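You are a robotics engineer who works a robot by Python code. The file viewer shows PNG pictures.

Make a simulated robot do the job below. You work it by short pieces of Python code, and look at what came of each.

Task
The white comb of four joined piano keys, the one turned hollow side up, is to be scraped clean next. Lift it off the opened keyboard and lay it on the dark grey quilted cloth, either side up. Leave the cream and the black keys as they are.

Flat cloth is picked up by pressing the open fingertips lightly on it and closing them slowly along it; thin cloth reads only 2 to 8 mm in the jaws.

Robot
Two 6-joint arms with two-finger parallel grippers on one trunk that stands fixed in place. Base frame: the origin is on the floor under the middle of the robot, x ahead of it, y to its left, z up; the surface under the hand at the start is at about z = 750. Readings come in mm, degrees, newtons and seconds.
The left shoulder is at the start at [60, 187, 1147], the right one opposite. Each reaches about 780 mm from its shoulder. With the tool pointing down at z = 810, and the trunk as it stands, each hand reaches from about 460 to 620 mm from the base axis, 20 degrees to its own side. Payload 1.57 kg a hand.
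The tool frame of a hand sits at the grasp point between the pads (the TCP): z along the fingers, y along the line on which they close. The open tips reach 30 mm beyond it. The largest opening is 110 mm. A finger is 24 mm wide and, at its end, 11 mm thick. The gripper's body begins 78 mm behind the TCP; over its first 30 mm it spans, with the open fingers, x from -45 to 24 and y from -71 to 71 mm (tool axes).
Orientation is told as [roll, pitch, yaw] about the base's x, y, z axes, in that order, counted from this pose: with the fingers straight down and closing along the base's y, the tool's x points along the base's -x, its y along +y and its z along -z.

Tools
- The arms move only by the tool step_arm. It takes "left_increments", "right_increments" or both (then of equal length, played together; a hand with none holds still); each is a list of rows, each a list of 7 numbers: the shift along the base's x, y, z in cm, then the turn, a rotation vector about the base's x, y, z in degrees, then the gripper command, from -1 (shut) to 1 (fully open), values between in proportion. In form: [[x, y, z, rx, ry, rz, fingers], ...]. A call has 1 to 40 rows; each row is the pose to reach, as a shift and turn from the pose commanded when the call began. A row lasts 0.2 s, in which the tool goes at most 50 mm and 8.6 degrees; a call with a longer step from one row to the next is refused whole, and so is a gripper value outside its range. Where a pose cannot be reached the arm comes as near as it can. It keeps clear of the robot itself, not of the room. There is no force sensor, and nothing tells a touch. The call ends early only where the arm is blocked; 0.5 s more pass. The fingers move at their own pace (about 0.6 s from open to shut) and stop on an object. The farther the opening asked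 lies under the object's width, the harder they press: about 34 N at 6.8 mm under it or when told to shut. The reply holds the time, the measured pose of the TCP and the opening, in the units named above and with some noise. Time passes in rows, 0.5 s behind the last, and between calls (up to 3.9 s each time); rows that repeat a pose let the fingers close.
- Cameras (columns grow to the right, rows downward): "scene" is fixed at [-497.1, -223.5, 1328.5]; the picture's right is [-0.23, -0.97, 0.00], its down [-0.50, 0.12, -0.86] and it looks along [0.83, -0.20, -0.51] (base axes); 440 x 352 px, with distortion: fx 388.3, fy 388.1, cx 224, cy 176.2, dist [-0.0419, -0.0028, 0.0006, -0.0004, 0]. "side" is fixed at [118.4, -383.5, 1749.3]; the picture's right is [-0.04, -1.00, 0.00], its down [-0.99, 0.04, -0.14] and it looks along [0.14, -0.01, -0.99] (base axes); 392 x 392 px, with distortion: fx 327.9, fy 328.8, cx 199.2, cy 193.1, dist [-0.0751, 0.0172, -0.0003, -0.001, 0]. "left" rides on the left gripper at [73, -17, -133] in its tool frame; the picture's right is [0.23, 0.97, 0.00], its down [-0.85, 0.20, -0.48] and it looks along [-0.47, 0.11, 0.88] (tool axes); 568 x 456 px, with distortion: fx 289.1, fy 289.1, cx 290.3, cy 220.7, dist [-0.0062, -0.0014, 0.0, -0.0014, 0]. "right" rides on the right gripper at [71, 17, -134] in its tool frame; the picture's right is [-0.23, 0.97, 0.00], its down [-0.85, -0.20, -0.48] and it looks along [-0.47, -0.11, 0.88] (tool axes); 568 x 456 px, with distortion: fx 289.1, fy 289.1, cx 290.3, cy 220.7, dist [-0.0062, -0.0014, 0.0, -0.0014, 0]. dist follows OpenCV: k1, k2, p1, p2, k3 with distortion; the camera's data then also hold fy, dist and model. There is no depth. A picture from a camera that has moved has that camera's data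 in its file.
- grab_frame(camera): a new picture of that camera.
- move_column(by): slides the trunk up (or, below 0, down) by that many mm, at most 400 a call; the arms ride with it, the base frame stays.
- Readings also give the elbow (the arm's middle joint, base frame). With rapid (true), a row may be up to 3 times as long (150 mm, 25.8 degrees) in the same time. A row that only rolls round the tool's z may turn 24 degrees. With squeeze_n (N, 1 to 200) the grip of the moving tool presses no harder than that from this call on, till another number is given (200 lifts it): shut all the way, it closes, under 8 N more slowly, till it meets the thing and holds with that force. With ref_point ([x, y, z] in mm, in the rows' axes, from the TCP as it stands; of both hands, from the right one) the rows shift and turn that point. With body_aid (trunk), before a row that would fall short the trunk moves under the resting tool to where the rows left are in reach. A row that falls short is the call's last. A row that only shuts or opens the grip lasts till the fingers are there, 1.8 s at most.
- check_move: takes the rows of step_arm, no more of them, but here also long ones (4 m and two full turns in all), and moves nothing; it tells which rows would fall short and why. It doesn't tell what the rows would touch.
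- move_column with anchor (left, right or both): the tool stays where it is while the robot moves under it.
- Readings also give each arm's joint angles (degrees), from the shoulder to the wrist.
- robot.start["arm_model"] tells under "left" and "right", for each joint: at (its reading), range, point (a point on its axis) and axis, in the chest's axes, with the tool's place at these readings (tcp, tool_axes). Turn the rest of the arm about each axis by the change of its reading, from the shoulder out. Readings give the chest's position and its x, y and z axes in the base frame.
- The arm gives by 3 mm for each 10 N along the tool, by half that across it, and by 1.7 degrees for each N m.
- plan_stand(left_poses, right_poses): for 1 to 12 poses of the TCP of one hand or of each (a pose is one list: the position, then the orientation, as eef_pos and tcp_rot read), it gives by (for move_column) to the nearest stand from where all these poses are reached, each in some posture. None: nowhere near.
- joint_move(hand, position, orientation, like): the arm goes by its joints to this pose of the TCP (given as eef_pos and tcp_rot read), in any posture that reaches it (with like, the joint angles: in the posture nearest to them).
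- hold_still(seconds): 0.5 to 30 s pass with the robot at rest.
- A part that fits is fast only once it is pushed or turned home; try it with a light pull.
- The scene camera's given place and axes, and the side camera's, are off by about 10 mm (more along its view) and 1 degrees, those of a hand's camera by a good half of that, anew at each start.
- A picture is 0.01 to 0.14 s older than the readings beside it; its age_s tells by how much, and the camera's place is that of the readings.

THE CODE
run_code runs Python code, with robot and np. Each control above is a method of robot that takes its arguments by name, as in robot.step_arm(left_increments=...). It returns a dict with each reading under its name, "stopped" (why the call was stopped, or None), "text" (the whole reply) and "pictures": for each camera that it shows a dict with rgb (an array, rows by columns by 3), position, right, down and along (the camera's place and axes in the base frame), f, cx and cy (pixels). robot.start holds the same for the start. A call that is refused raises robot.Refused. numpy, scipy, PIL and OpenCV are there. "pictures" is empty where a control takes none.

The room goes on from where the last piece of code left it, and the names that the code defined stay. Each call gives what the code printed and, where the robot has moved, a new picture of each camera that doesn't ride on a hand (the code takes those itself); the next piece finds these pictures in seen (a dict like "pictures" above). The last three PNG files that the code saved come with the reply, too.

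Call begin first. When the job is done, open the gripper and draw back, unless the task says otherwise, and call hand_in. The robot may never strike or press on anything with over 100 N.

Request:
begin()

```text
The code runs in /workdir/runs/start0.
time: 0.0
left_eef_pos: [404.7, -46.5, 1008.9]
left_tcp_rot: [0.1, 0.2, 0.0]
left_opening: 110.2
left_joint angles: [-34.2, 33.9, 0.0, 89.7, 0.0, 56.3, 34.2]
left_elbow: [212.8, 83.6, 1363.8]
right_eef_pos: [371.6, -402.7, 944.7]
right_tcp_rot: [0.1, 0.2, 0.0]
right_opening: 110.0
right_joint angles: [34.7, 35.2, 0.0, 105.2, 0.0, 39.5, -34.7]
right_elbow: [216.4, -297.9, 1360.6]
trunk travel left (down, up): [-675.0, 315.0]
chest position: [1.2, -2.2, 1147.0]
chest axes: [[1.0, 0.0002, -0.0012], [-0.0002, 1.0, 0.0014], [0.0012, -0.0014, 1.0]]
at 0 s; pictures: scene, side
```

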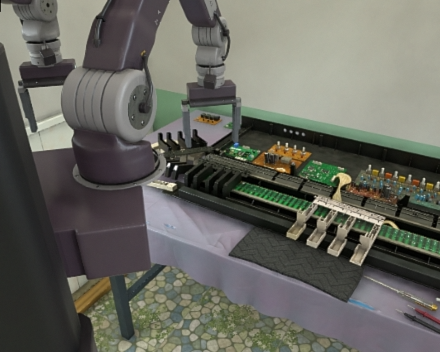

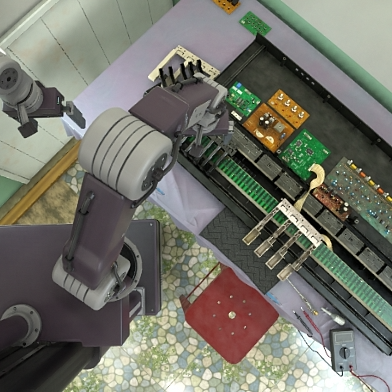

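```python
from PIL import Image
import cv2, json
print(robot.start.keys())
print(robot.start['arm_model'])
def save(pic,name,s=2,crop=None):
    im=pic['rgb']
    if crop: im=im[crop[1]:crop[3],crop[0]:crop[2]]
    im=cv2.resize(im,None,fx=s,fy=s,interpolation=cv2.INTER_CUBIC)
    Image.fromarray(im).save(name)
P={}
for c in ['scene','side','left','right']:
    r=robot.grab_frame(camera=c)
    P[c]=r['pictures'][c]
    print(c,{k:v for k,v in P[c].items() if k!='rgb'})
save(P['scene'],'scene.png',3)
save(P['side'],'side.png',3)
save(P['right'],'right.png',2)
save(P['left'],'left.png',2)
```

```text
dict_keys(['stopped', 'text', 'time', 'left_eef_pos', 'left_tcp_rot', 'left_opening', 'left_joint angles', 'left_elbow', 'right_eef_pos', 'right_tcp_rot', 'right_opening', 'right_joint angles', 'right_elbow', 'trunk travel left (down, up)', 'chest position', 'chest axes', 'pictures', 'arm_model'])
{'left': {'at': [-34.21, 33.94, 0.0, 89.7, 0.01, 56.35, 34.2], 'range': [[-129.0, 129.0], [-18.0, 155.0], [0.0, 0.0], [2.0, 147.0], [-164.0, 164.0], [-55.0, 115.0], [-172.0, 172.0]], 'point': [[58.7, 188.8, -99.9], [58.6, 188.9, 0.1], [98.1, 162.1, 71.3], [213.2, 84.0, 218.8], [283.9, 35.9, 202.2], [401.7, -44.2, 107.8], [401.8, -44.3, 37.8]], 'axis': [[-0.0012, 0.0014, 1.0], [0.5622, 0.827, -0.0004], [0.0, 0.0, 0.0], [0.5622, 0.827, -0.0004], [-0.6892, 0.4688, 0.5525], [0.5621, 0.8271, -0.0007], [-0.0013, 0.0017, 1.0]], 'slides': [False, False, False, False, False, False, False], 'tcp': [402.0, -44.6, -135.2], 'tool_axes': [[-1.0, -0.0001, -0.0013], [-0.0001, 1.0, -0.0017], [0.0013, -0.0017, -1.0]]}, 'right': {'at': [34.67, 35.23, 0.0, 105.23, -0.02, 39.51, -34.67], 'range': [[-129.0, 129.0], [-18.0, 155.0], [0.0, 0.0], [2.0, 147.0], [-164.0, 164.0], [-55.0, 115.0], [-172.0, 172.0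]], 'point': [[58.7, -185.9, -99.3], [58.6, -185.8, 0.7], [99.2, -213.8, 70.8], [216.3, -294.8, 215.1], [279.7, -338.6, 174.5], [369.3, -400.7, 42.9], [369.4, -400.8, -27.1]], 'axis': [[0.0012, -0.0014, -1.0], [0.5689, 0.8224, -0.0004], [0.0, 0.0, 0.0], [0.5689, 0.8224, -0.0004], [0.5244, -0.3632, -0.7701], [0.5687, 0.8226, -0.0007], [0.0014, -0.0018, -1.0]], 'slides': [False, False, False, False, False, False, False], 'tcp': [369.6, -401.1, -200.1], 'tool_axes': [[-1.0, -0.0003, -0.0014], [-0.0003, 1.0, -0.0018], [0.0014, -0.0018, -1.0]]}}
scene {'position': array([-497.1, -223.5, 1328.5]), 'right': array([-0.2327, -0.9725,  0.    ]), 'down': array([-0.5002,  0.1197, -0.8576]), 'along': array([ 0.8341, -0.1996, -0.5143]), 'f': 388.3, 'cx': 224.0, 'cy': 176.2, 'fy': 388.1, 'dist': array([-0.0419, -0.0028,  0.0006, -0.0004,  0.    ]), 'model': 'radial', 'age_s': 0.102}
side {'position': array([ 118.4, -383.5, 1749.3]), 'right': array([-0.0408, -0.9992,  0.    ]), 'down': array([-0.9892,  0.0404, -0.1412]), 'along': array([ 0.1411, -0.0058, -0.99  ]), 'f': 327.9, 'cx': 199.2, 'cy': 193.1, 'fy': 328.8, 'dist': array([-0.0751,  0.0172, -0.0003, -0.001 ,  0.    ]), 'model': 'radial', 'age_s': 0.1}
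left {'position': array([ 330.6,  -64.8, 1142.4]), 'right': array([-2.279e-01,  9.737e-01, -2.000e-04]), 'down': array([0.8554, 0.2004, 0.4778]), 'along': array([ 0.4652,  0.1087, -0.8785]), 'f': 289.1, 'cx': 290.3, 'cy': 220.7, 'fy': 289.1, 'dist': array([-0.0062, -0.0014,  0.    , -0.0014,  0.    ]), 'model': 'radial', 'age_s': 0.097}
right {'position': array([ 301.8, -386.9, 1078.1]), 'right': array([0.2275, 0.9738, 0.0012]), 'down': array([ 0.8558, -0.2005,  0.4768]), 'along': array([ 0.4646, -0.1075, -0.879 ]), 'f': 289.1, 'cx': 290.3, 'cy': 220.7, 'fy': 289.1, 'dist': array([-0.0062, -0.0014,  0.    , -0.0014,  0.    ]), 'model': 'radial', 'age_s': 0.118}
at 0 s; pictures: side.png, right.png, left.png
```

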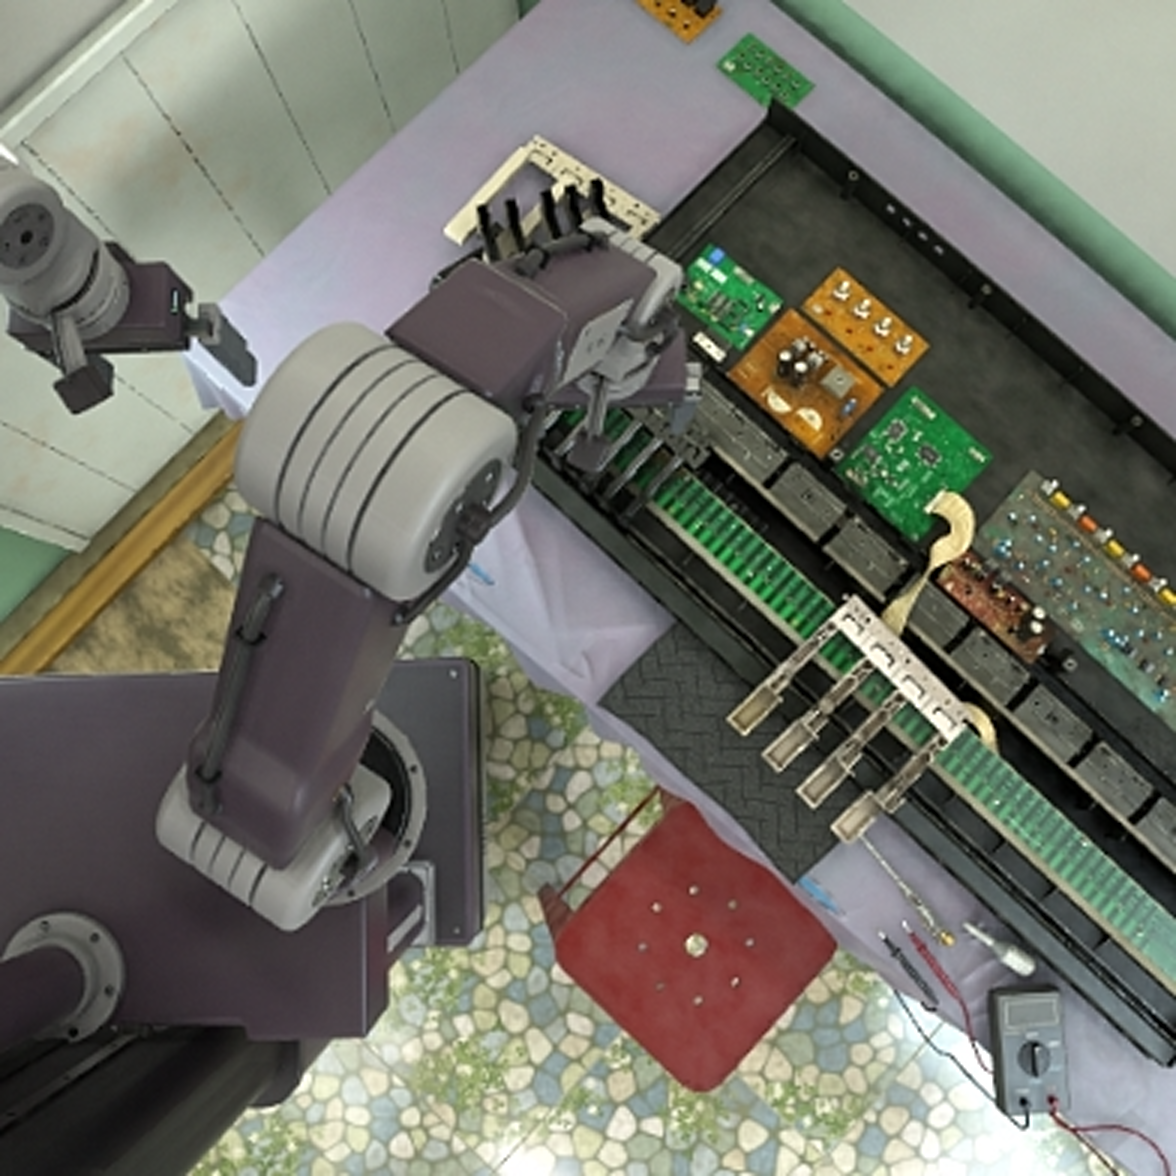

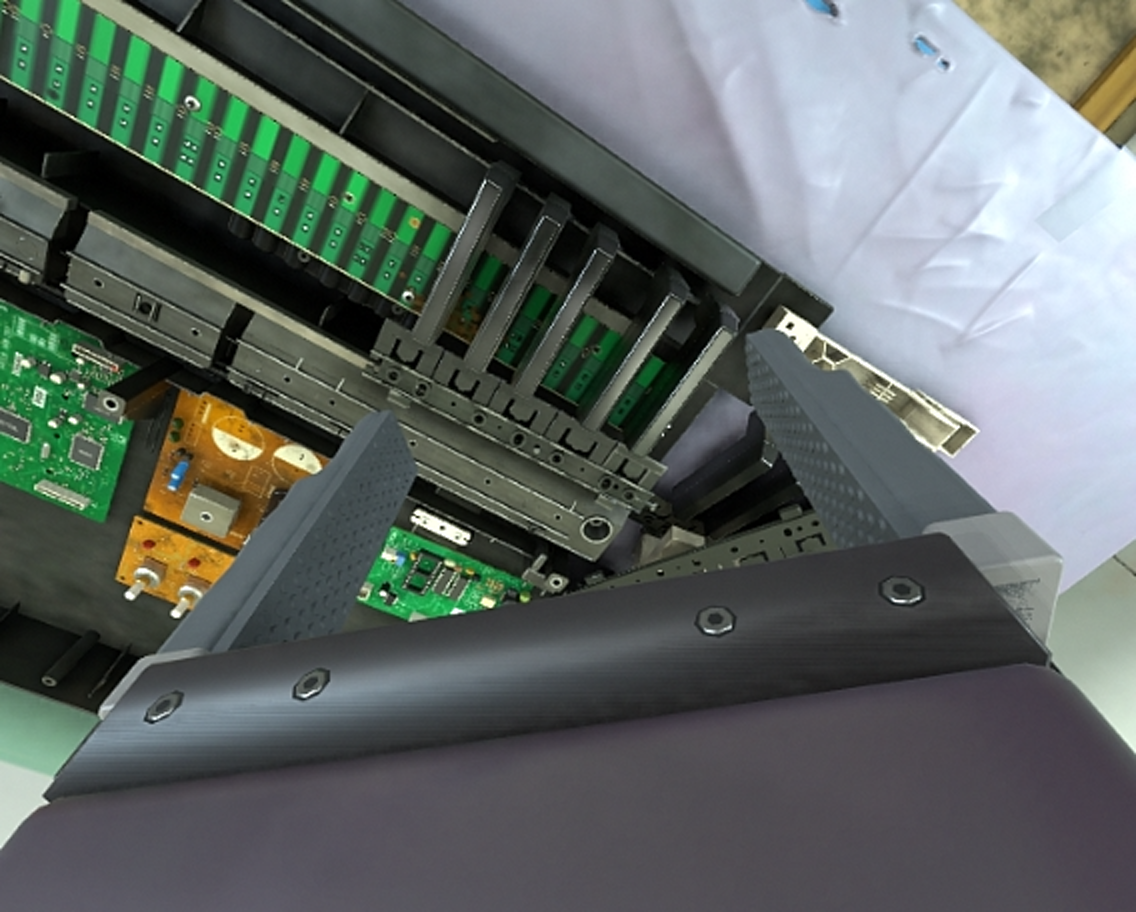

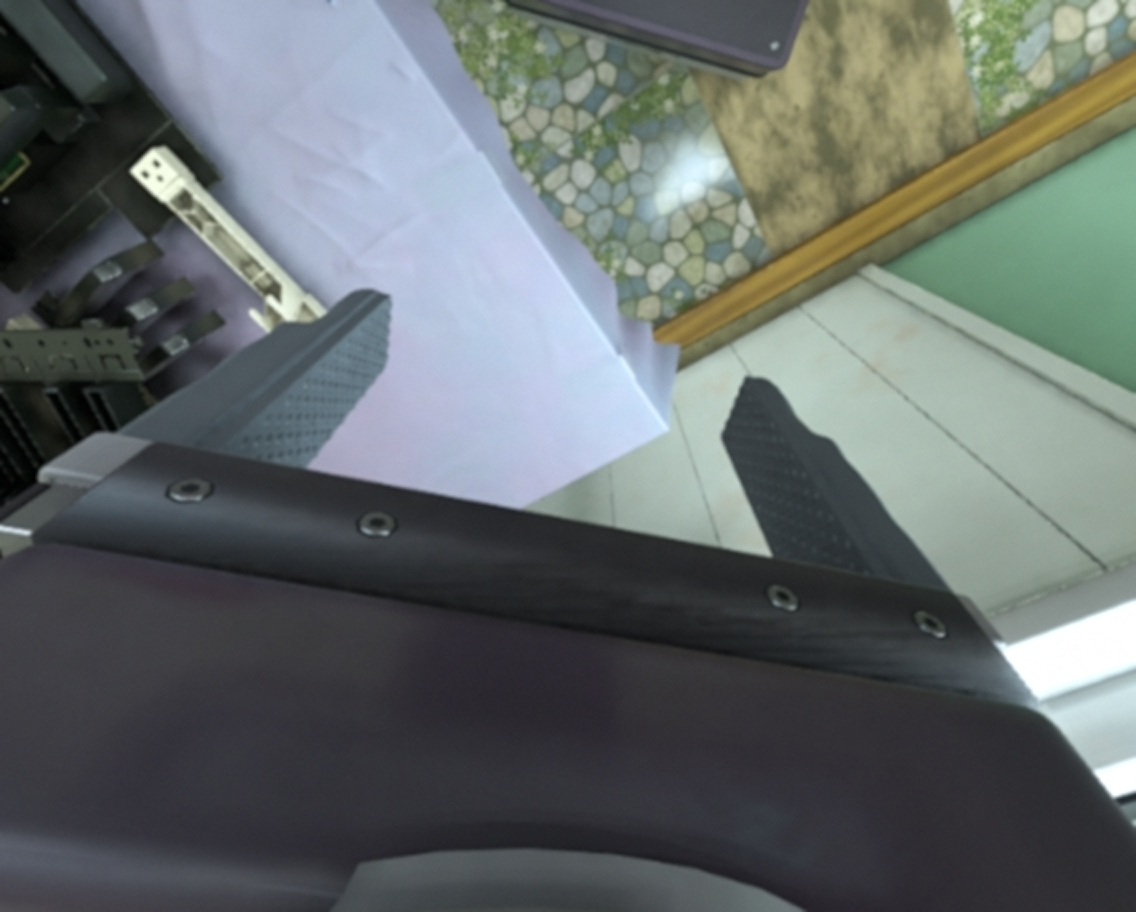

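```python
def ray(pic,u,v):
    K=np.array([[pic['f'],0,pic['cx']],[0,pic.get('fy',pic['f']),pic['cy']],[0,0,1]])
    p=cv2.undistortPoints(np.array([[[u,v]]],float),K,np.array(pic['dist'],float))[0,0]
    d=p[0]*np.array(pic['right'])+p[1]*np.array(pic['down'])+np.array(pic['along'])
    return np.array(pic['position'],float),d/np.linalg.norm(d)
def onz(pic,u,v,z):
    o,d=ray(pic,u,v); return o+d*(z-o[2])/d[2]
def proj(pic,X):
    X=np.atleast_2d(np.array(X,float))-pic['position']
    c=np.stack([X@pic['right'],X@pic['down'],X@pic['along']],1)
    K=np.array([[pic['f'],0,pic['cx']],[0,pic.get('fy',pic['f']),pic['cy']],[0,0,1]])
    p,_=cv2.projectPoints(c,np.zeros(3),np.zeros(3),K,np.array(pic['dist'],float))
    return p[:,0]
def tri(obs):
    A=np.zeros((3,3));b=np.zeros(3)
    rs=[ray(*o) for o in obs]
    for o,d in rs:
        M=np.eye(3)-np.outer(d,d);A+=M;b+=M@o
    X=np.linalg.solve(A,b)
    return X,[round(float(np.linalg.norm(np.cross(X-o,d))),1) for o,d in rs]
np.set_printoptions(precision=1,suppress=True)
save(P['scene'],'scene.png',6,(220,160,410,320))
save(P['side'],'side.png',7,(190,180,350,320))
```

```text
at 0 s; pictures: scene.png, side.png
```

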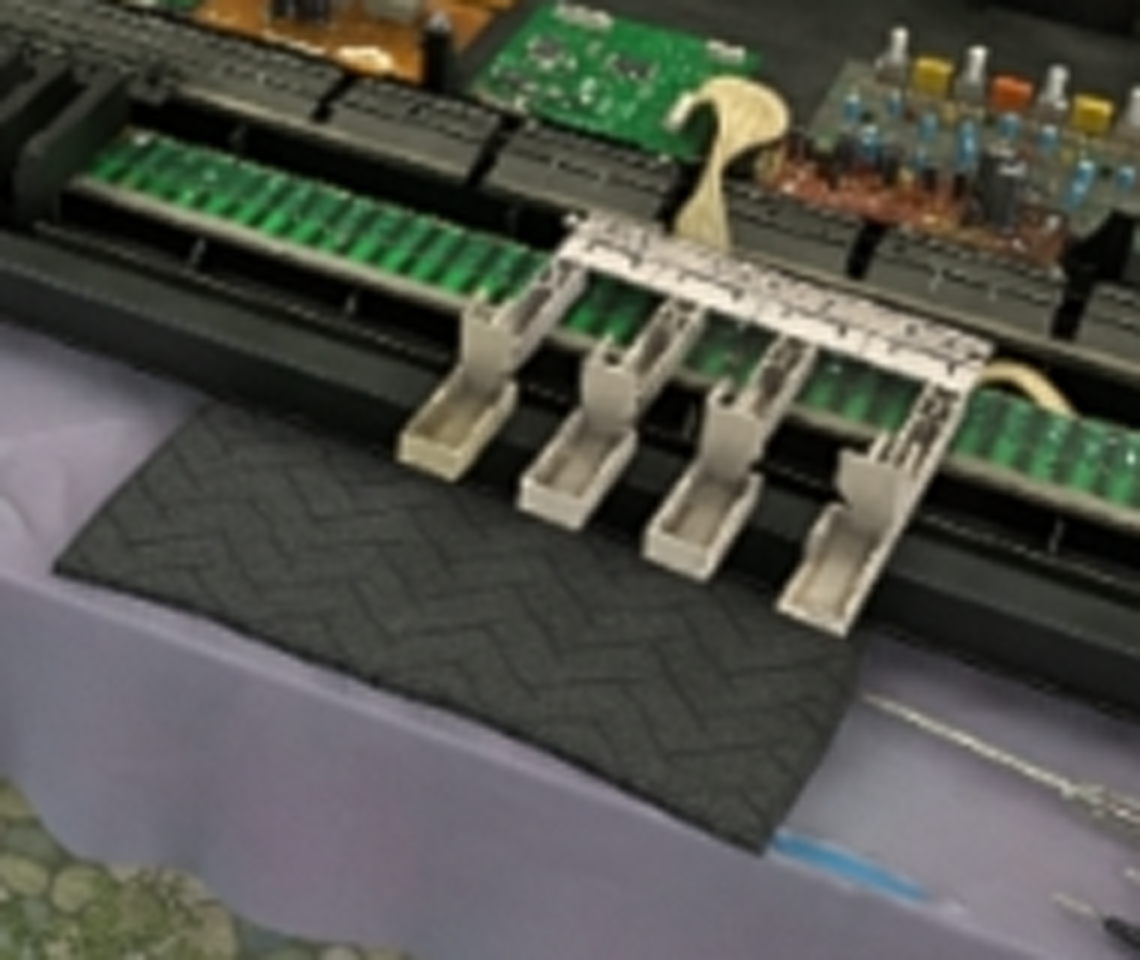

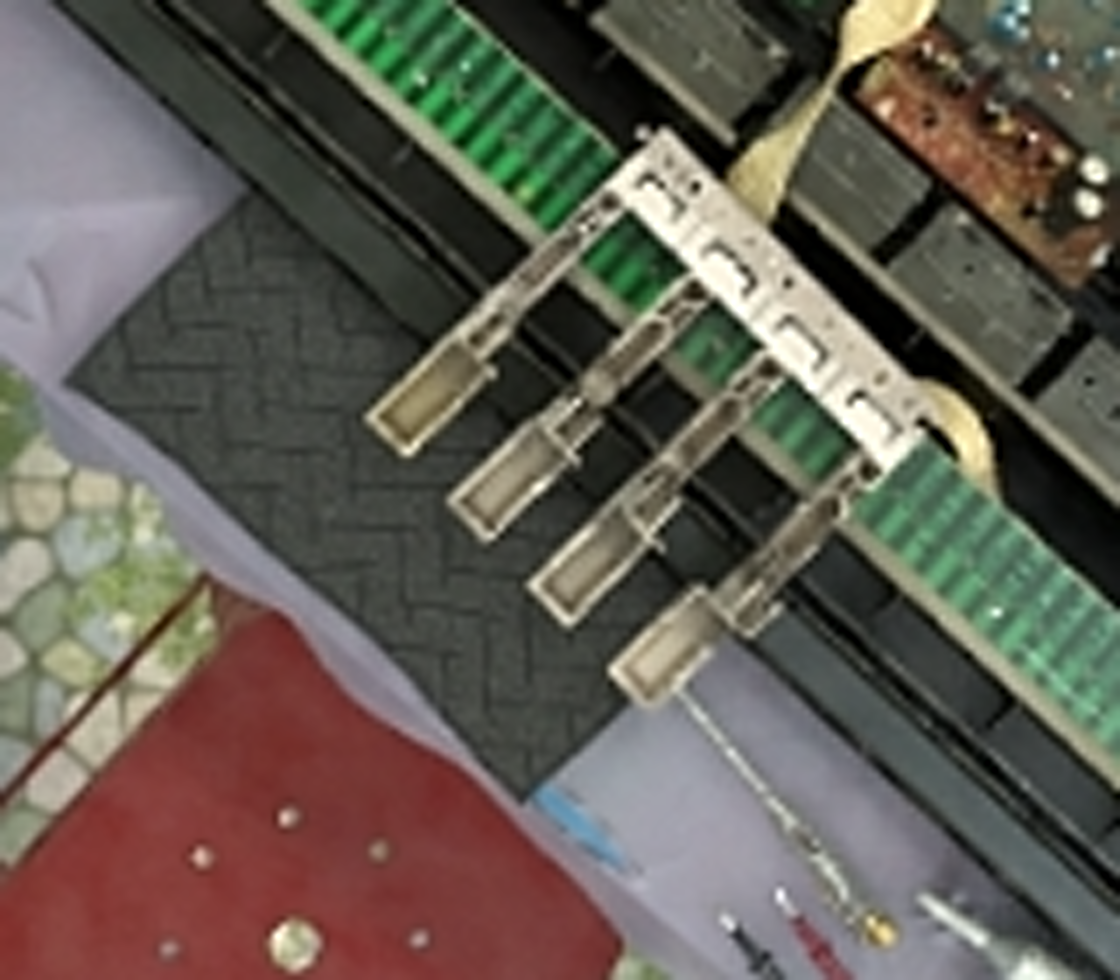

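```python
def px(U,V,s,c=(0,0)): return (c[0]+(U+.5)/s-.5, c[1]+(V+.5)/s-.5)
sc=lambda U,V:(P['scene'],*px(U,V,6,(220,160)))
sd=lambda U,V:(P['side'],*px(U,V,7,(190,180)))
pts={'clothFL':((53,570),(65,382)),'clothFR':((762,855),(525,802)),'clothBL':((208,402),(250,192)),
'k1L':((400,435),(366,418)),'k1R':((455,455),(408,456)),'k4L':((779,600),(610,672)),'k4R':((845,625),(648,708)),
'k2R':((578,505),(490,542)),'k3R':((708,555),(571,626)),
'spL':((592,212),(664,128)),'spR':((992,345),(937,405)),'spRf':((968,392),(890,470))}
for k,(a,b) in pts.items(): print(k,*tri([sc(*a),sd(*b)]))
```

```text
clothFL [ 135.8 -384.1  732.7] [1.0, 1.0]
clothFR [ -52.5 -574.2  735.9] [0.1, 0.1]
clothBL [ 216.  -469.5  734.5] [0.8, 0.8]
k1L [ 114.7 -508.4  790. ] [0.9, 0.9]
k1R [  98.6 -524.   790.5] [0.0, 0.0]
k4L [   6.6 -603.1  786.5] [0.1, 0.1]
k4R [  -9.  -618.5  786.1] [0.3, 0.3]
k2R [  62.2 -555.4  791.3] [0.4, 0.4]
k3R [  26.7 -586.6  792.5] [0.4, 0.4]
spL [ 230.6 -640.1  791.6] [0.6, 0.6]
spR [ 108.9 -748.3  792.2] [0.8, 0.8]
spRf [  83.9 -723.9  793.3] [1.1, 1.1]
at 0 s; pictures: none, as the robot has not moved
```

```python
from scipy.spatial.transform import Rotation as Rot
R0=np.diag([-1.,1,-1])
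def Rm(rpy): return Rot.from_euler('xyz',rpy,degrees=True)
cmd={'pos':np.array(robot.start['right_eef_pos'],float),'rot':Rm(robot.start['right_tcp_rot']),'g':1.0}
def rows_to(pos,rot,g=None,step=25,astep=5,nmin=1,hold=0,ease=True):
    dp=np.array(pos,float)-cmd['pos']; rv=(rot*cmd['rot'].inv()).as_rotvec(degrees=True)
    n=int(max(nmin,np.ceil(np.linalg.norm(dp)/step),np.ceil(np.linalg.norm(rv)/astep)))
    g=cmd['g'] if g is None else g
    rows=[]
    for i in range(1,n+1):
        t=i/n
        if ease and n>3: t=0.5*t+0.5*(0.5-0.5*np.cos(np.pi*t))
        rows.append([*(dp*t/10),*(rv*t),g])
    rows+= [rows[-1]]*hold
    return [[float(x) for x in r] for r in rows]
def show(r):
    print('t',r['time'],'pos',r['right_eef_pos'],'rot',r['right_tcp_rot'],'open',r['right_opening'],'stopped',r['stopped'],'J',r['right_joint angles'])
def go(pos=None,rpy=None,g=None,check=False,kw={},**k):
    pos=cmd['pos'] if pos is None else np.array(pos,float)
    rot=cmd['rot'] if rpy is None else (rpy if isinstance(rpy,Rot) else Rm(rpy))
    rows=rows_to(pos,rot,g,**k)
    if check:
        r=robot.check_move(right_increments=rows); print(r['text']); return r
    r=robot.step_arm(right_increments=rows,**kw)
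    show(r)
    if r['stopped']:
        print(r['text'])
        cmd['pos']=np.array(r['right_eef_pos'],float);cmd['rot']=Rm(r['right_tcp_rot'])
    else:
        cmd['pos']=pos.copy();cmd['rot']=rot
    if g is not None: cmd['g']=g
    return r
def cam(c='right'):
    return robot.grab_frame(camera=c)['pictures'][c]
go([110,-610,960],[0,0,-48.6],check=True)
go([80,-570,790],[0,0,-48.6],check=True)
```

```text
every row is in reach
every row is in reach
at 0 s; pictures: scene, side
```

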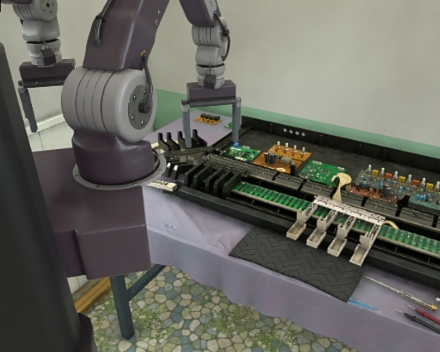

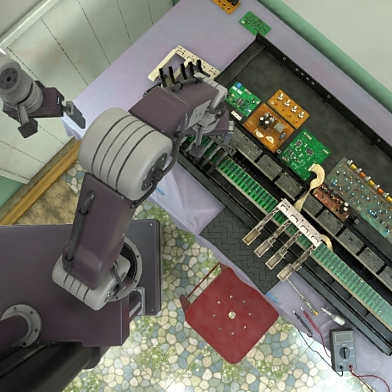

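```python
go([140,-640,950],[0,0,-48.6],hold=2)
V={}
V['a']=cam(); save(V['a'],'a.png',2)
```

```text
t 3.9 pos [139.7, -640.0, 950.4] rot [-0.2, 0.0, -48.7] open 110.0 stopped None J [80.0, 47.6, 0.0, 78.3, -0.1, 53.8, -31.3]
at 4 s; pictures: scene, side, a.png
```

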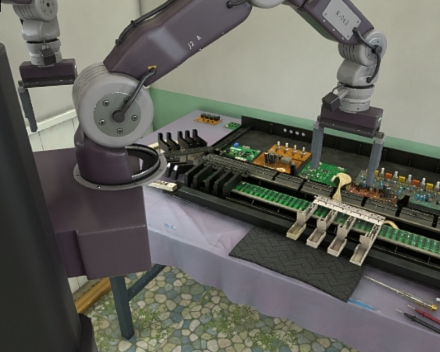

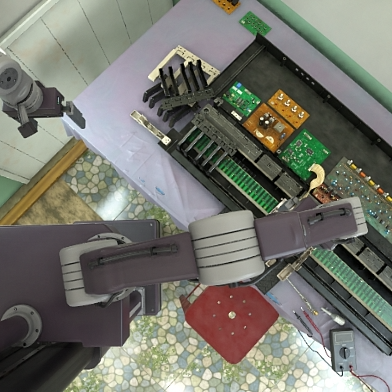

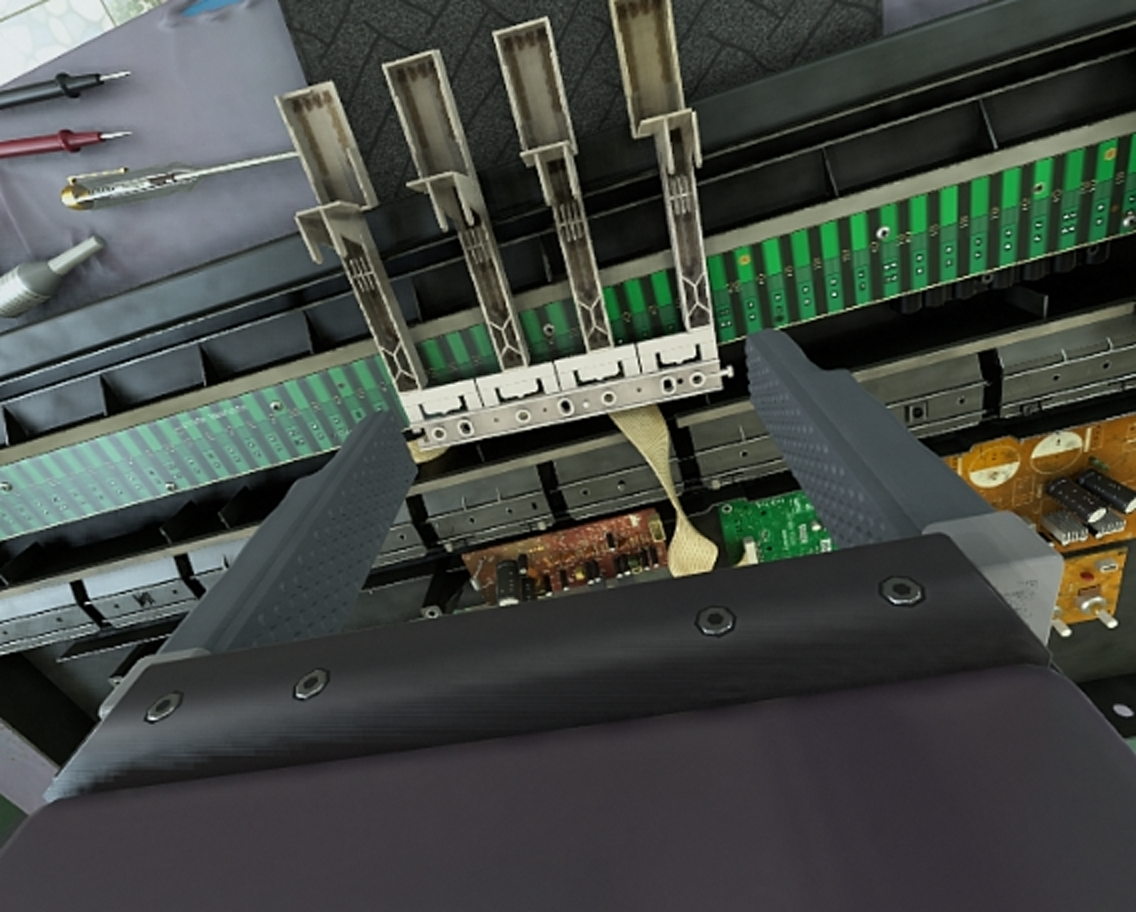

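```python
go([100,-595,890],[0,0,-48.6],hold=2)
V['b']=cam(); save(V['b'],'b.png',2)
go([50,-500,930],[0,0,-48.6],hold=2)
V['c']=cam(); save(V['c'],'c.png',2)
```

```text
t 5.2 pos [99.4, -593.6, 890.6] rot [-0.2, -0.1, -48.7] open 110.0 stopped None J [84.5, 46.8, 0.0, 97.1, 0.0, 35.7, -35.8]
t 6.8 pos [48.8, -499.9, 930.9] rot [-0.2, -0.2, -48.6] open 110.0 stopped None J [92.2, 28.2, 0.0, 124.4, 0.1, 27.0, -43.6]
at 7 s; pictures: scene, side, b.png, c.png
```

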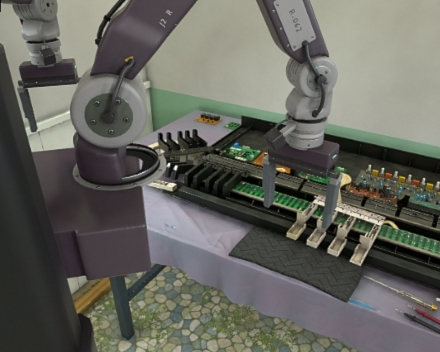

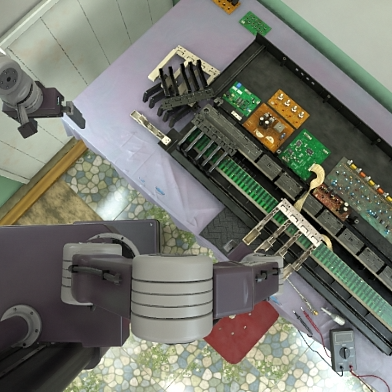

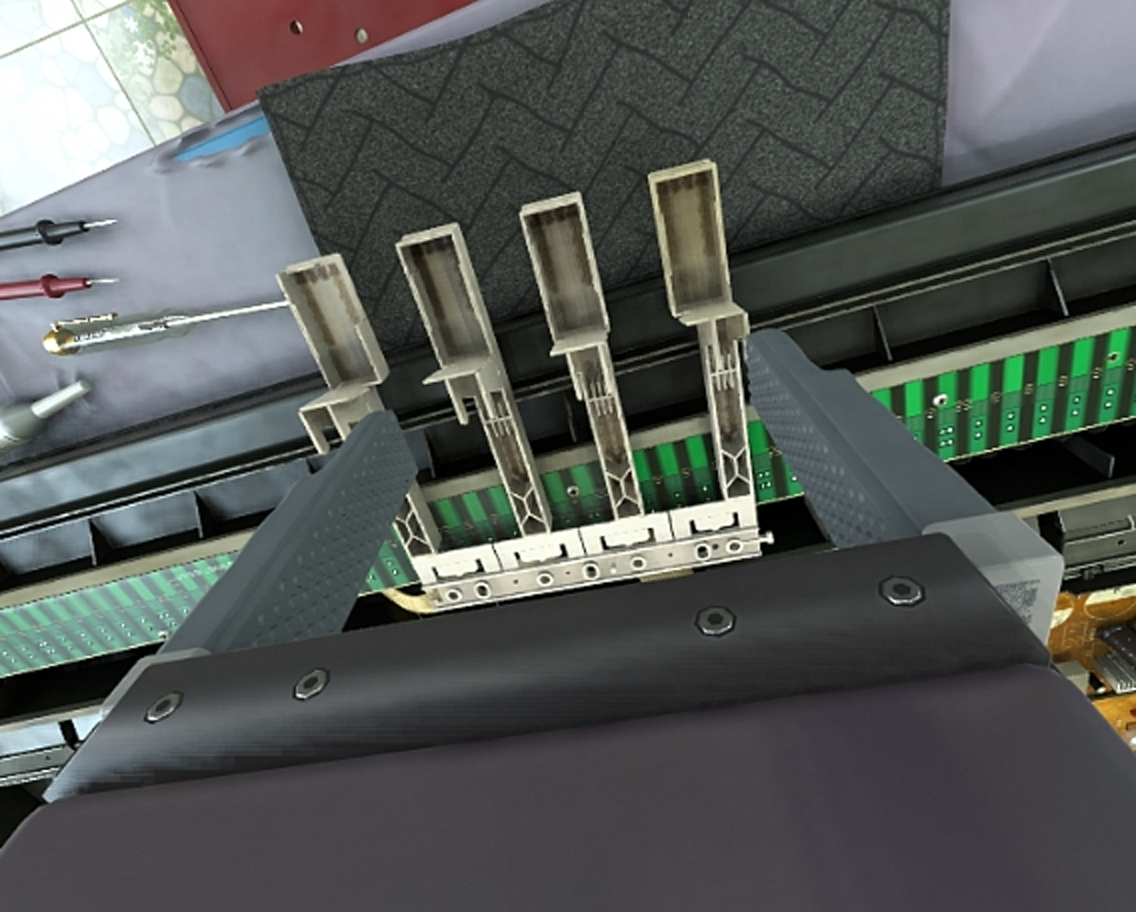

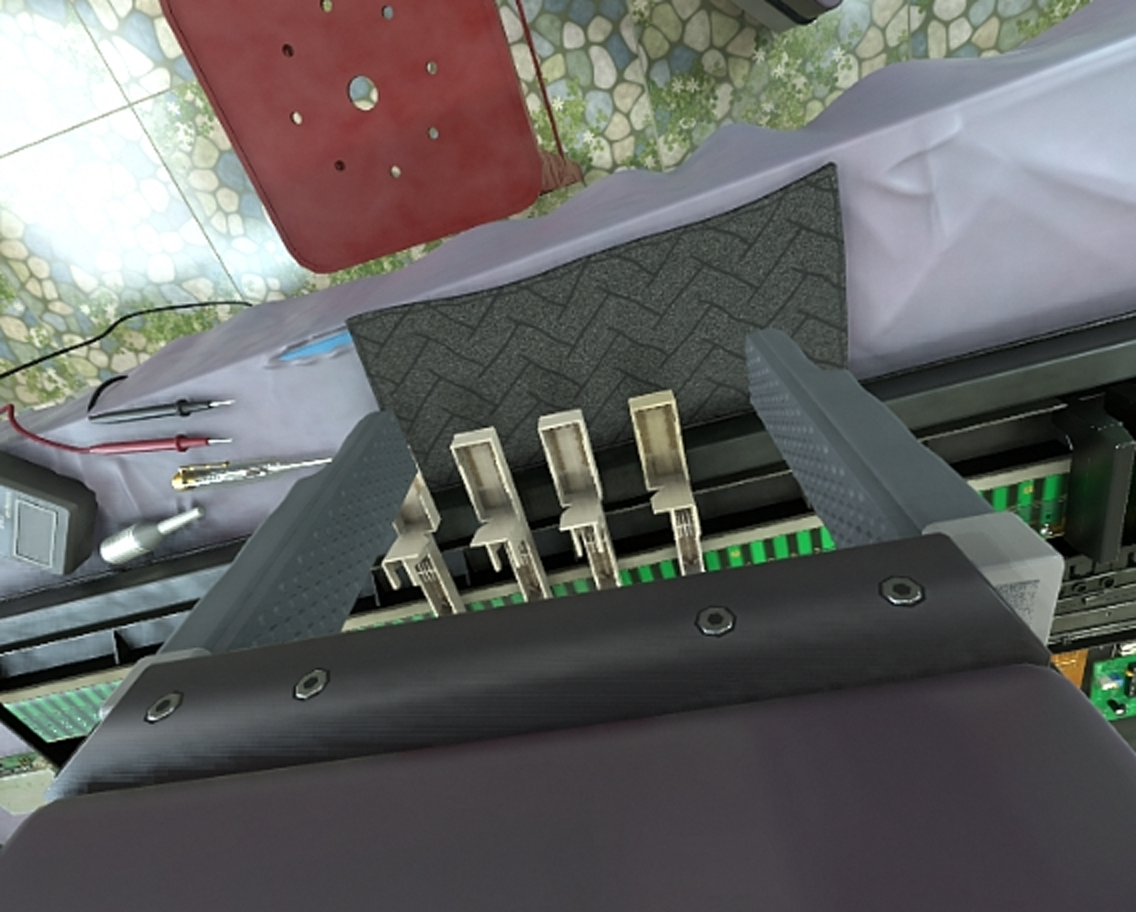

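```python
H=lambda k,U,V_:(V[k],*px(U,V_,2))
pts={
'k1 tipL(top)':[H('b',716,163),H('c',675,403)],
'k1 tipR(top)':[H('b',649,177),H('c',633,411)],
'k2 tipL':[H('a',549,18),H('b',581,198),H('c',583,421)],
'k2 tipR':[H('a',493,32),H('b',520,212),H('c',540,431)],
'k3 tipL':[H('a',440,50),H('b',459,229),H('c',496,438)],
'k3 tipR':[H('a',383,64),H('b',396,244),H('c',452,447)],
'k4 tipL':[H('a',333,82),H('b',340,260)],
'k4 tipR':[H('a',276,97),H('b',277,274)],
'hole mid':[H('a',566,407),H('b',591,571)],
'hole L':[H('a',698,379),H('b',735,546)],
'hole R':[H('a',437,434),H('b',453,596)],
'screw':[H('a',882,233),H('b',940,400)],
'screw2':[H('a',548,330),H('b',573,491)],
'hook2':[H('a',521,154),H('b',551,352),H('c',560,529)],
'hook3':[H('a',407,183),H('b',423,381),H('c',472,545)],
'clothFR':[H('b',257,91),H('c',346,320)],
'clothBL':[H('a',883,35),H('b',942,187),H('c',850,372)],
}
for k,o in pts.items(): print(k,*tri(o))
go([-20,-590,900],[0,0,-20],hold=2)
V['d']=cam(); save(V['d'],'d.png',2)
go([170,-510,900],[0,0,-85],hold=2)
V['e']=cam(); save(V['e'],'e.png',2)
```

```text
k1 tipL(top) [ 111.  -518.8  809.4] [0.1, 0.1]
k1 tipR(top) [  94.4 -532.6  809.3] [1.1, 1.1]
k2 tipL [  77.  -549.7  806.9] [0.7, 0.7, 0.1]
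k2 tipR [  60.2 -563.9  809. ] [0.4, 0.5, 0.1]
k3 tipL [  43.2 -579.5  806.1] [0.8, 0.5, 0.3]
k3 tipR [  25.3 -594.5  807.3] [0.5, 0.6, 0.1]
k4 tipL [   9.4 -609.7  807.5] [0.5, 0.5]
k4 tipR [  -9.9 -625.9  807. ] [0.4, 0.4]
hole mid [ 158.9 -693.1  810.7] [0.5, 0.5]
hole L [ 210.2 -647.4  811.8] [0.5, 0.5]
hole R [ 106.2 -738.6  811.8] [0.0, 0.0]
screw [ 251.  -548.3  797.7] [0.3, 0.3]
screw2 [ 133.7 -664.7  797.4] [0.3, 0.3]
hook2 [  89.4 -595.8  833.9] [0.7, 0.3, 0.4]
hook3 [  54.5 -626.1  834.3] [0.5, 0.7, 0.3]
clothFR [ -54.8 -581.2  752.4] [0.1, 0.1]
clothBL [ 216.6 -473.9  745.2] [1.2, 2.2, 1.1]
t 8.5 pos [-19.7, -590.6, 899.0] rot [-0.2, -0.1, -20.0] open 110.0 stopped None J [101.3, 45.9, 0.0, 96.4, 0.1, 37.5, -81.5]
t 11.6 pos [169.2, -509.2, 900.6] rot [-0.5, -0.3, -84.9] open 110.0 stopped None J [70.9, 36.4, 0.0, 117.4, -1.1, 26.0, 14.9]
at 12 s; pictures: scene, side, d.png, e.png
```

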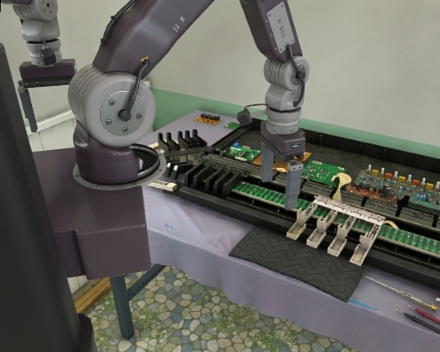

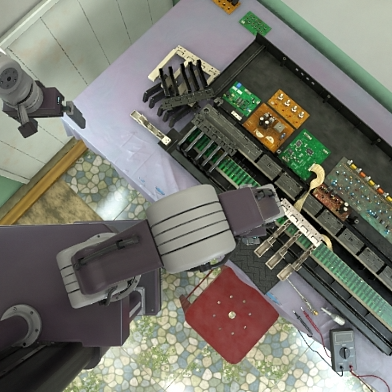

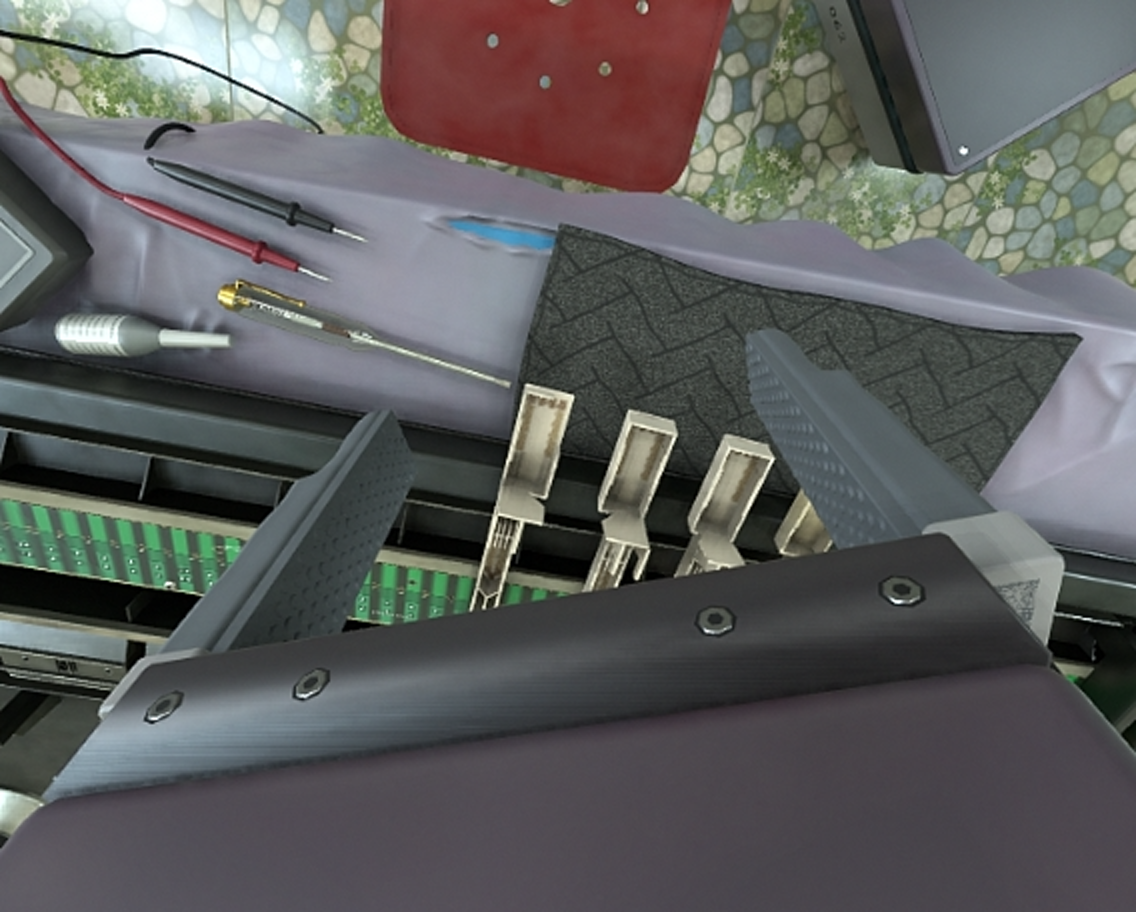

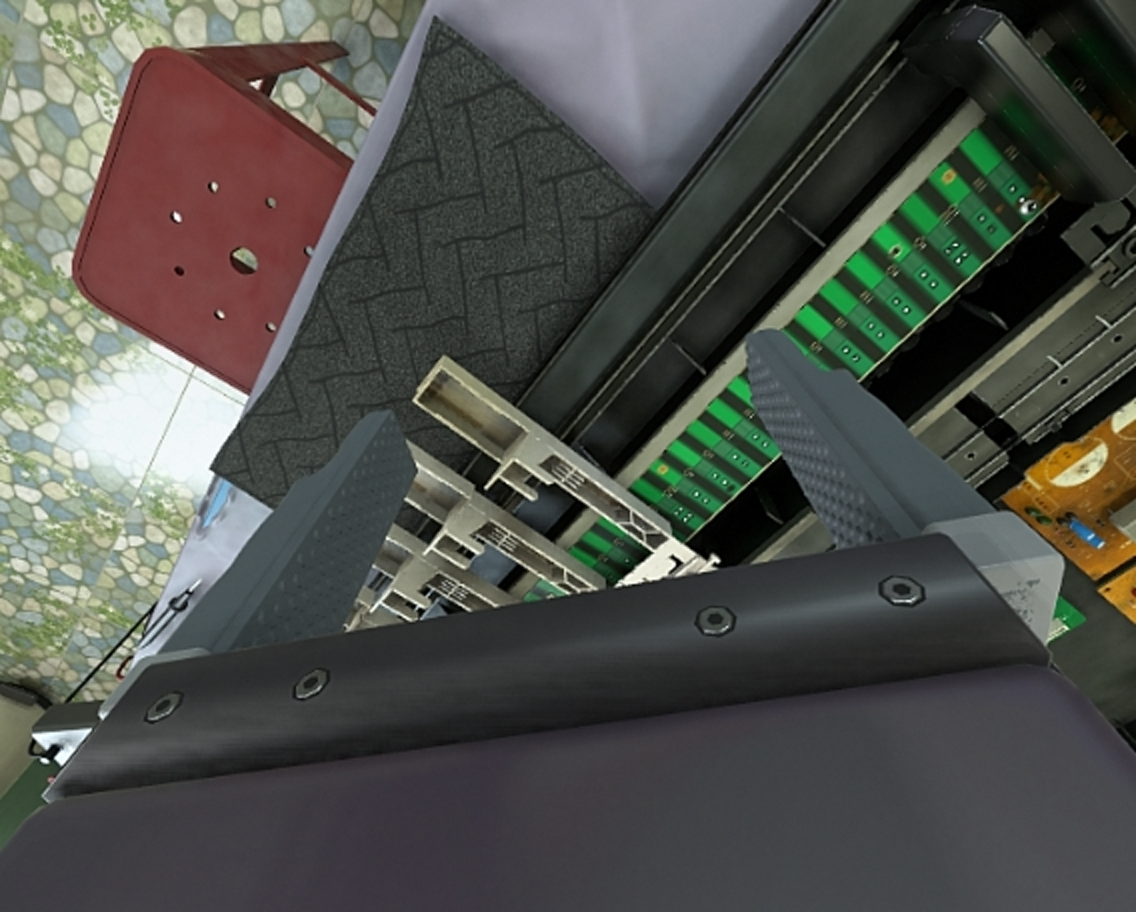

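```python
r=go([160,-500,880],[0,-35,-135],check=True)
```

```text
every row is in reach
at 12 s; pictures: scene, side
```

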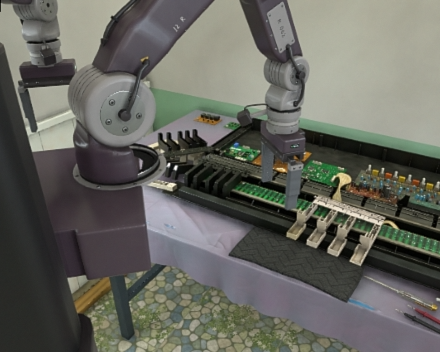

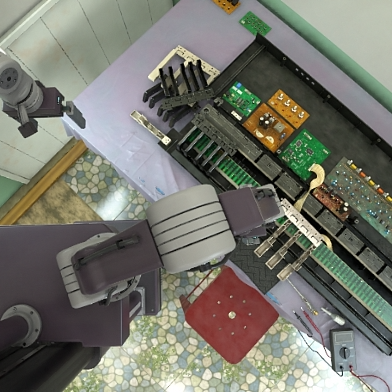

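```python
go([130,-550,885],[0,-30,-130],hold=2)
V['f']=cam(); save(V['f'],'f.png',2)
```

```text
t 14.4 pos [130.6, -549.3, 884.9] rot [-0.2, -30.1, -130.0] open 110.0 stopped None J [61.0, 42.7, 0.0, 124.8, -88.6, 28.0, 154.4]
at 14 s; pictures: scene, side, f.png
```

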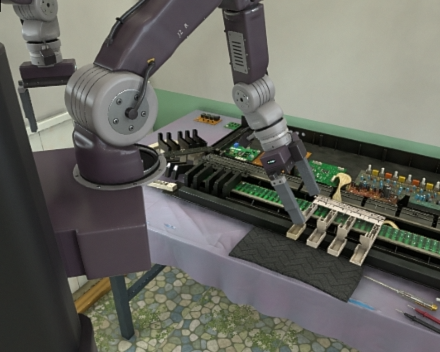

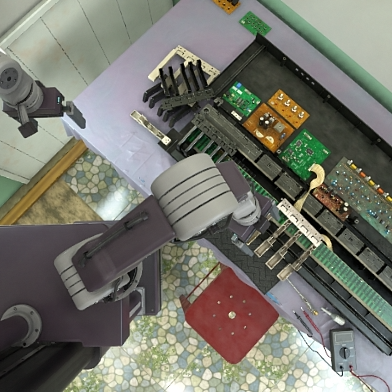

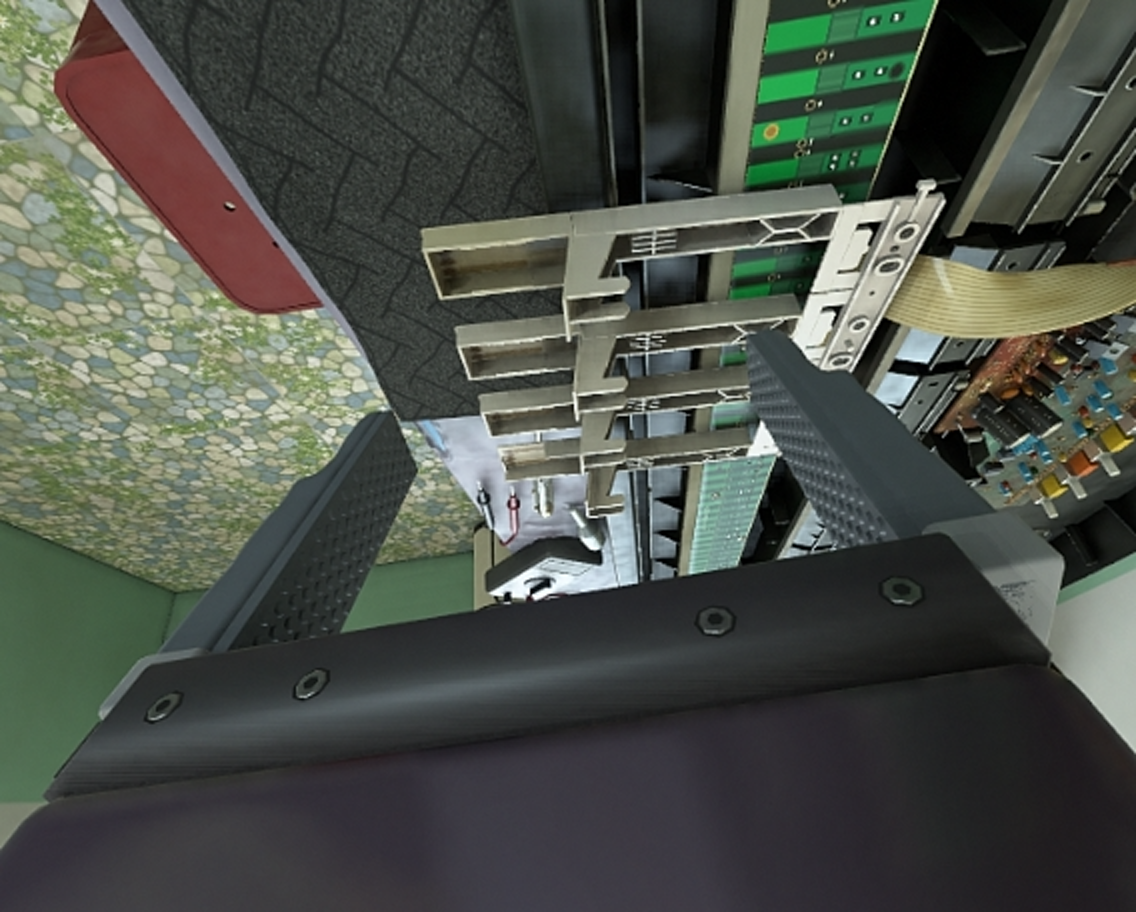

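```python
go([110,-550,910],[0,0,-80],hold=0)
go([90,-560,880],[0,-25,-48.6],check=True)
```

```text
t 17.3 pos [110.6, -548.8, 911.2] rot [0.0, -0.2, -79.9] open 110.0 stopped None J [82.1, 38.1, 0.0, 110.4, 0.0, 31.3, -2.3]
every row is in reach
at 17 s; pictures: scene, side
```

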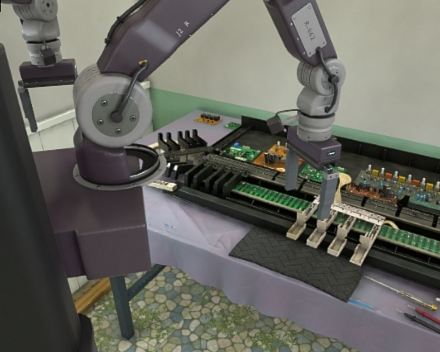

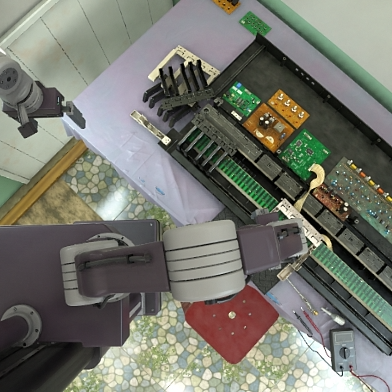

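```python
V['g']=cam()
go([90,-575,890],[0,-22,-48.6],hold=2)
V['h']=cam(); save(V['h'],'h.png',2)
th=np.radians(-48.6); A=np.array([np.cos(th),np.sin(th),0]); B=np.array([np.sin(th),-np.cos(th),0])  # A depth, B to the right
O=np.array([100,-560,0.])
def T(a,b,z): return O+a*A+b*B+np.array([0,0,z])
def toT(X): X=np.array(X)-O; return np.array([X@A,X@B,X[2]])
def ortho(pic,z,ar=(-160,190),br=(-220,160),s=3,grid=True):
    a=ar[1]-(np.arange(int((ar[1]-ar[0])*s))+.5)/s; b=br[0]+(np.arange(int((br[1]-br[0])*s))+.5)/s
    aa,bb=np.meshgrid(a,b,indexing='ij')
    X=O+aa[...,None]*A+bb[...,None]*B+np.array([0,0,z])
    Xc=X-pic['position']; x=Xc@pic['right'];y=Xc@pic['down'];w=Xc@pic['along']
    x=x/w;y=y/w;k1,k2,p1,p2,k3=pic['dist'];r2=x*x+y*y;f=1+k1*r2+k2*r2*r2
    u=(x*f+2*p1*x*y+p2*(r2+2*x*x))*pic['f']+pic['cx'];v=(y*f+p1*(r2+2*y*y)+2*p2*x*y)*pic['fy']+pic['cy']
    u[w<=0]=-10
    im=cv2.remap(pic['rgb'],u.astype(np.float32),v.astype(np.float32),cv2.INTER_CUBIC)
    im=(255*(im/255.)**0.7).astype(np.uint8)
    if grid:
        ov=im.copy()
        for g in range(-400,400,20):
            if ar[0]<g<ar[1]:
                y=int((ar[1]-g)*s);cv2.line(ov,(0,y),(im.shape[1],y),(255,255,0),1);cv2.putText(im,str(g),(2,y-2),0,.45,(255,0,0),1);cv2.putText(ov,str(g),(2,y-2),0,.45,(255,0,0),1)
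            if br[0]<g<br[1]:
                x=int((g-br[0])*s);cv2.line(ov,(x,0),(x,im.shape[0]),(255,255,0),1);cv2.putText(im,str(g),(x+2,12),0,.45,(255,0,0),1);cv2.putText(ov,str(g),(x+2,12),0,.45,(255,0,0),1)
        im=cv2.addWeighted(im,.7,ov,.3,0)
    return im
Image.fromarray(ortho(V['c'],752)).save('oc.png')
Image.fromarray(ortho(V['b'],808)).save('ob.png')
```

```text
t 19.4 pos [89.7, -573.3, 891.4] rot [0.1, -22.2, -48.5] open 110.0 stopped None J [95.8, 39.6, 0.0, 122.2, 81.1, 16.5, -125.8]
at 19 s; pictures: scene, side, h.png, oc.png, ob.png
```

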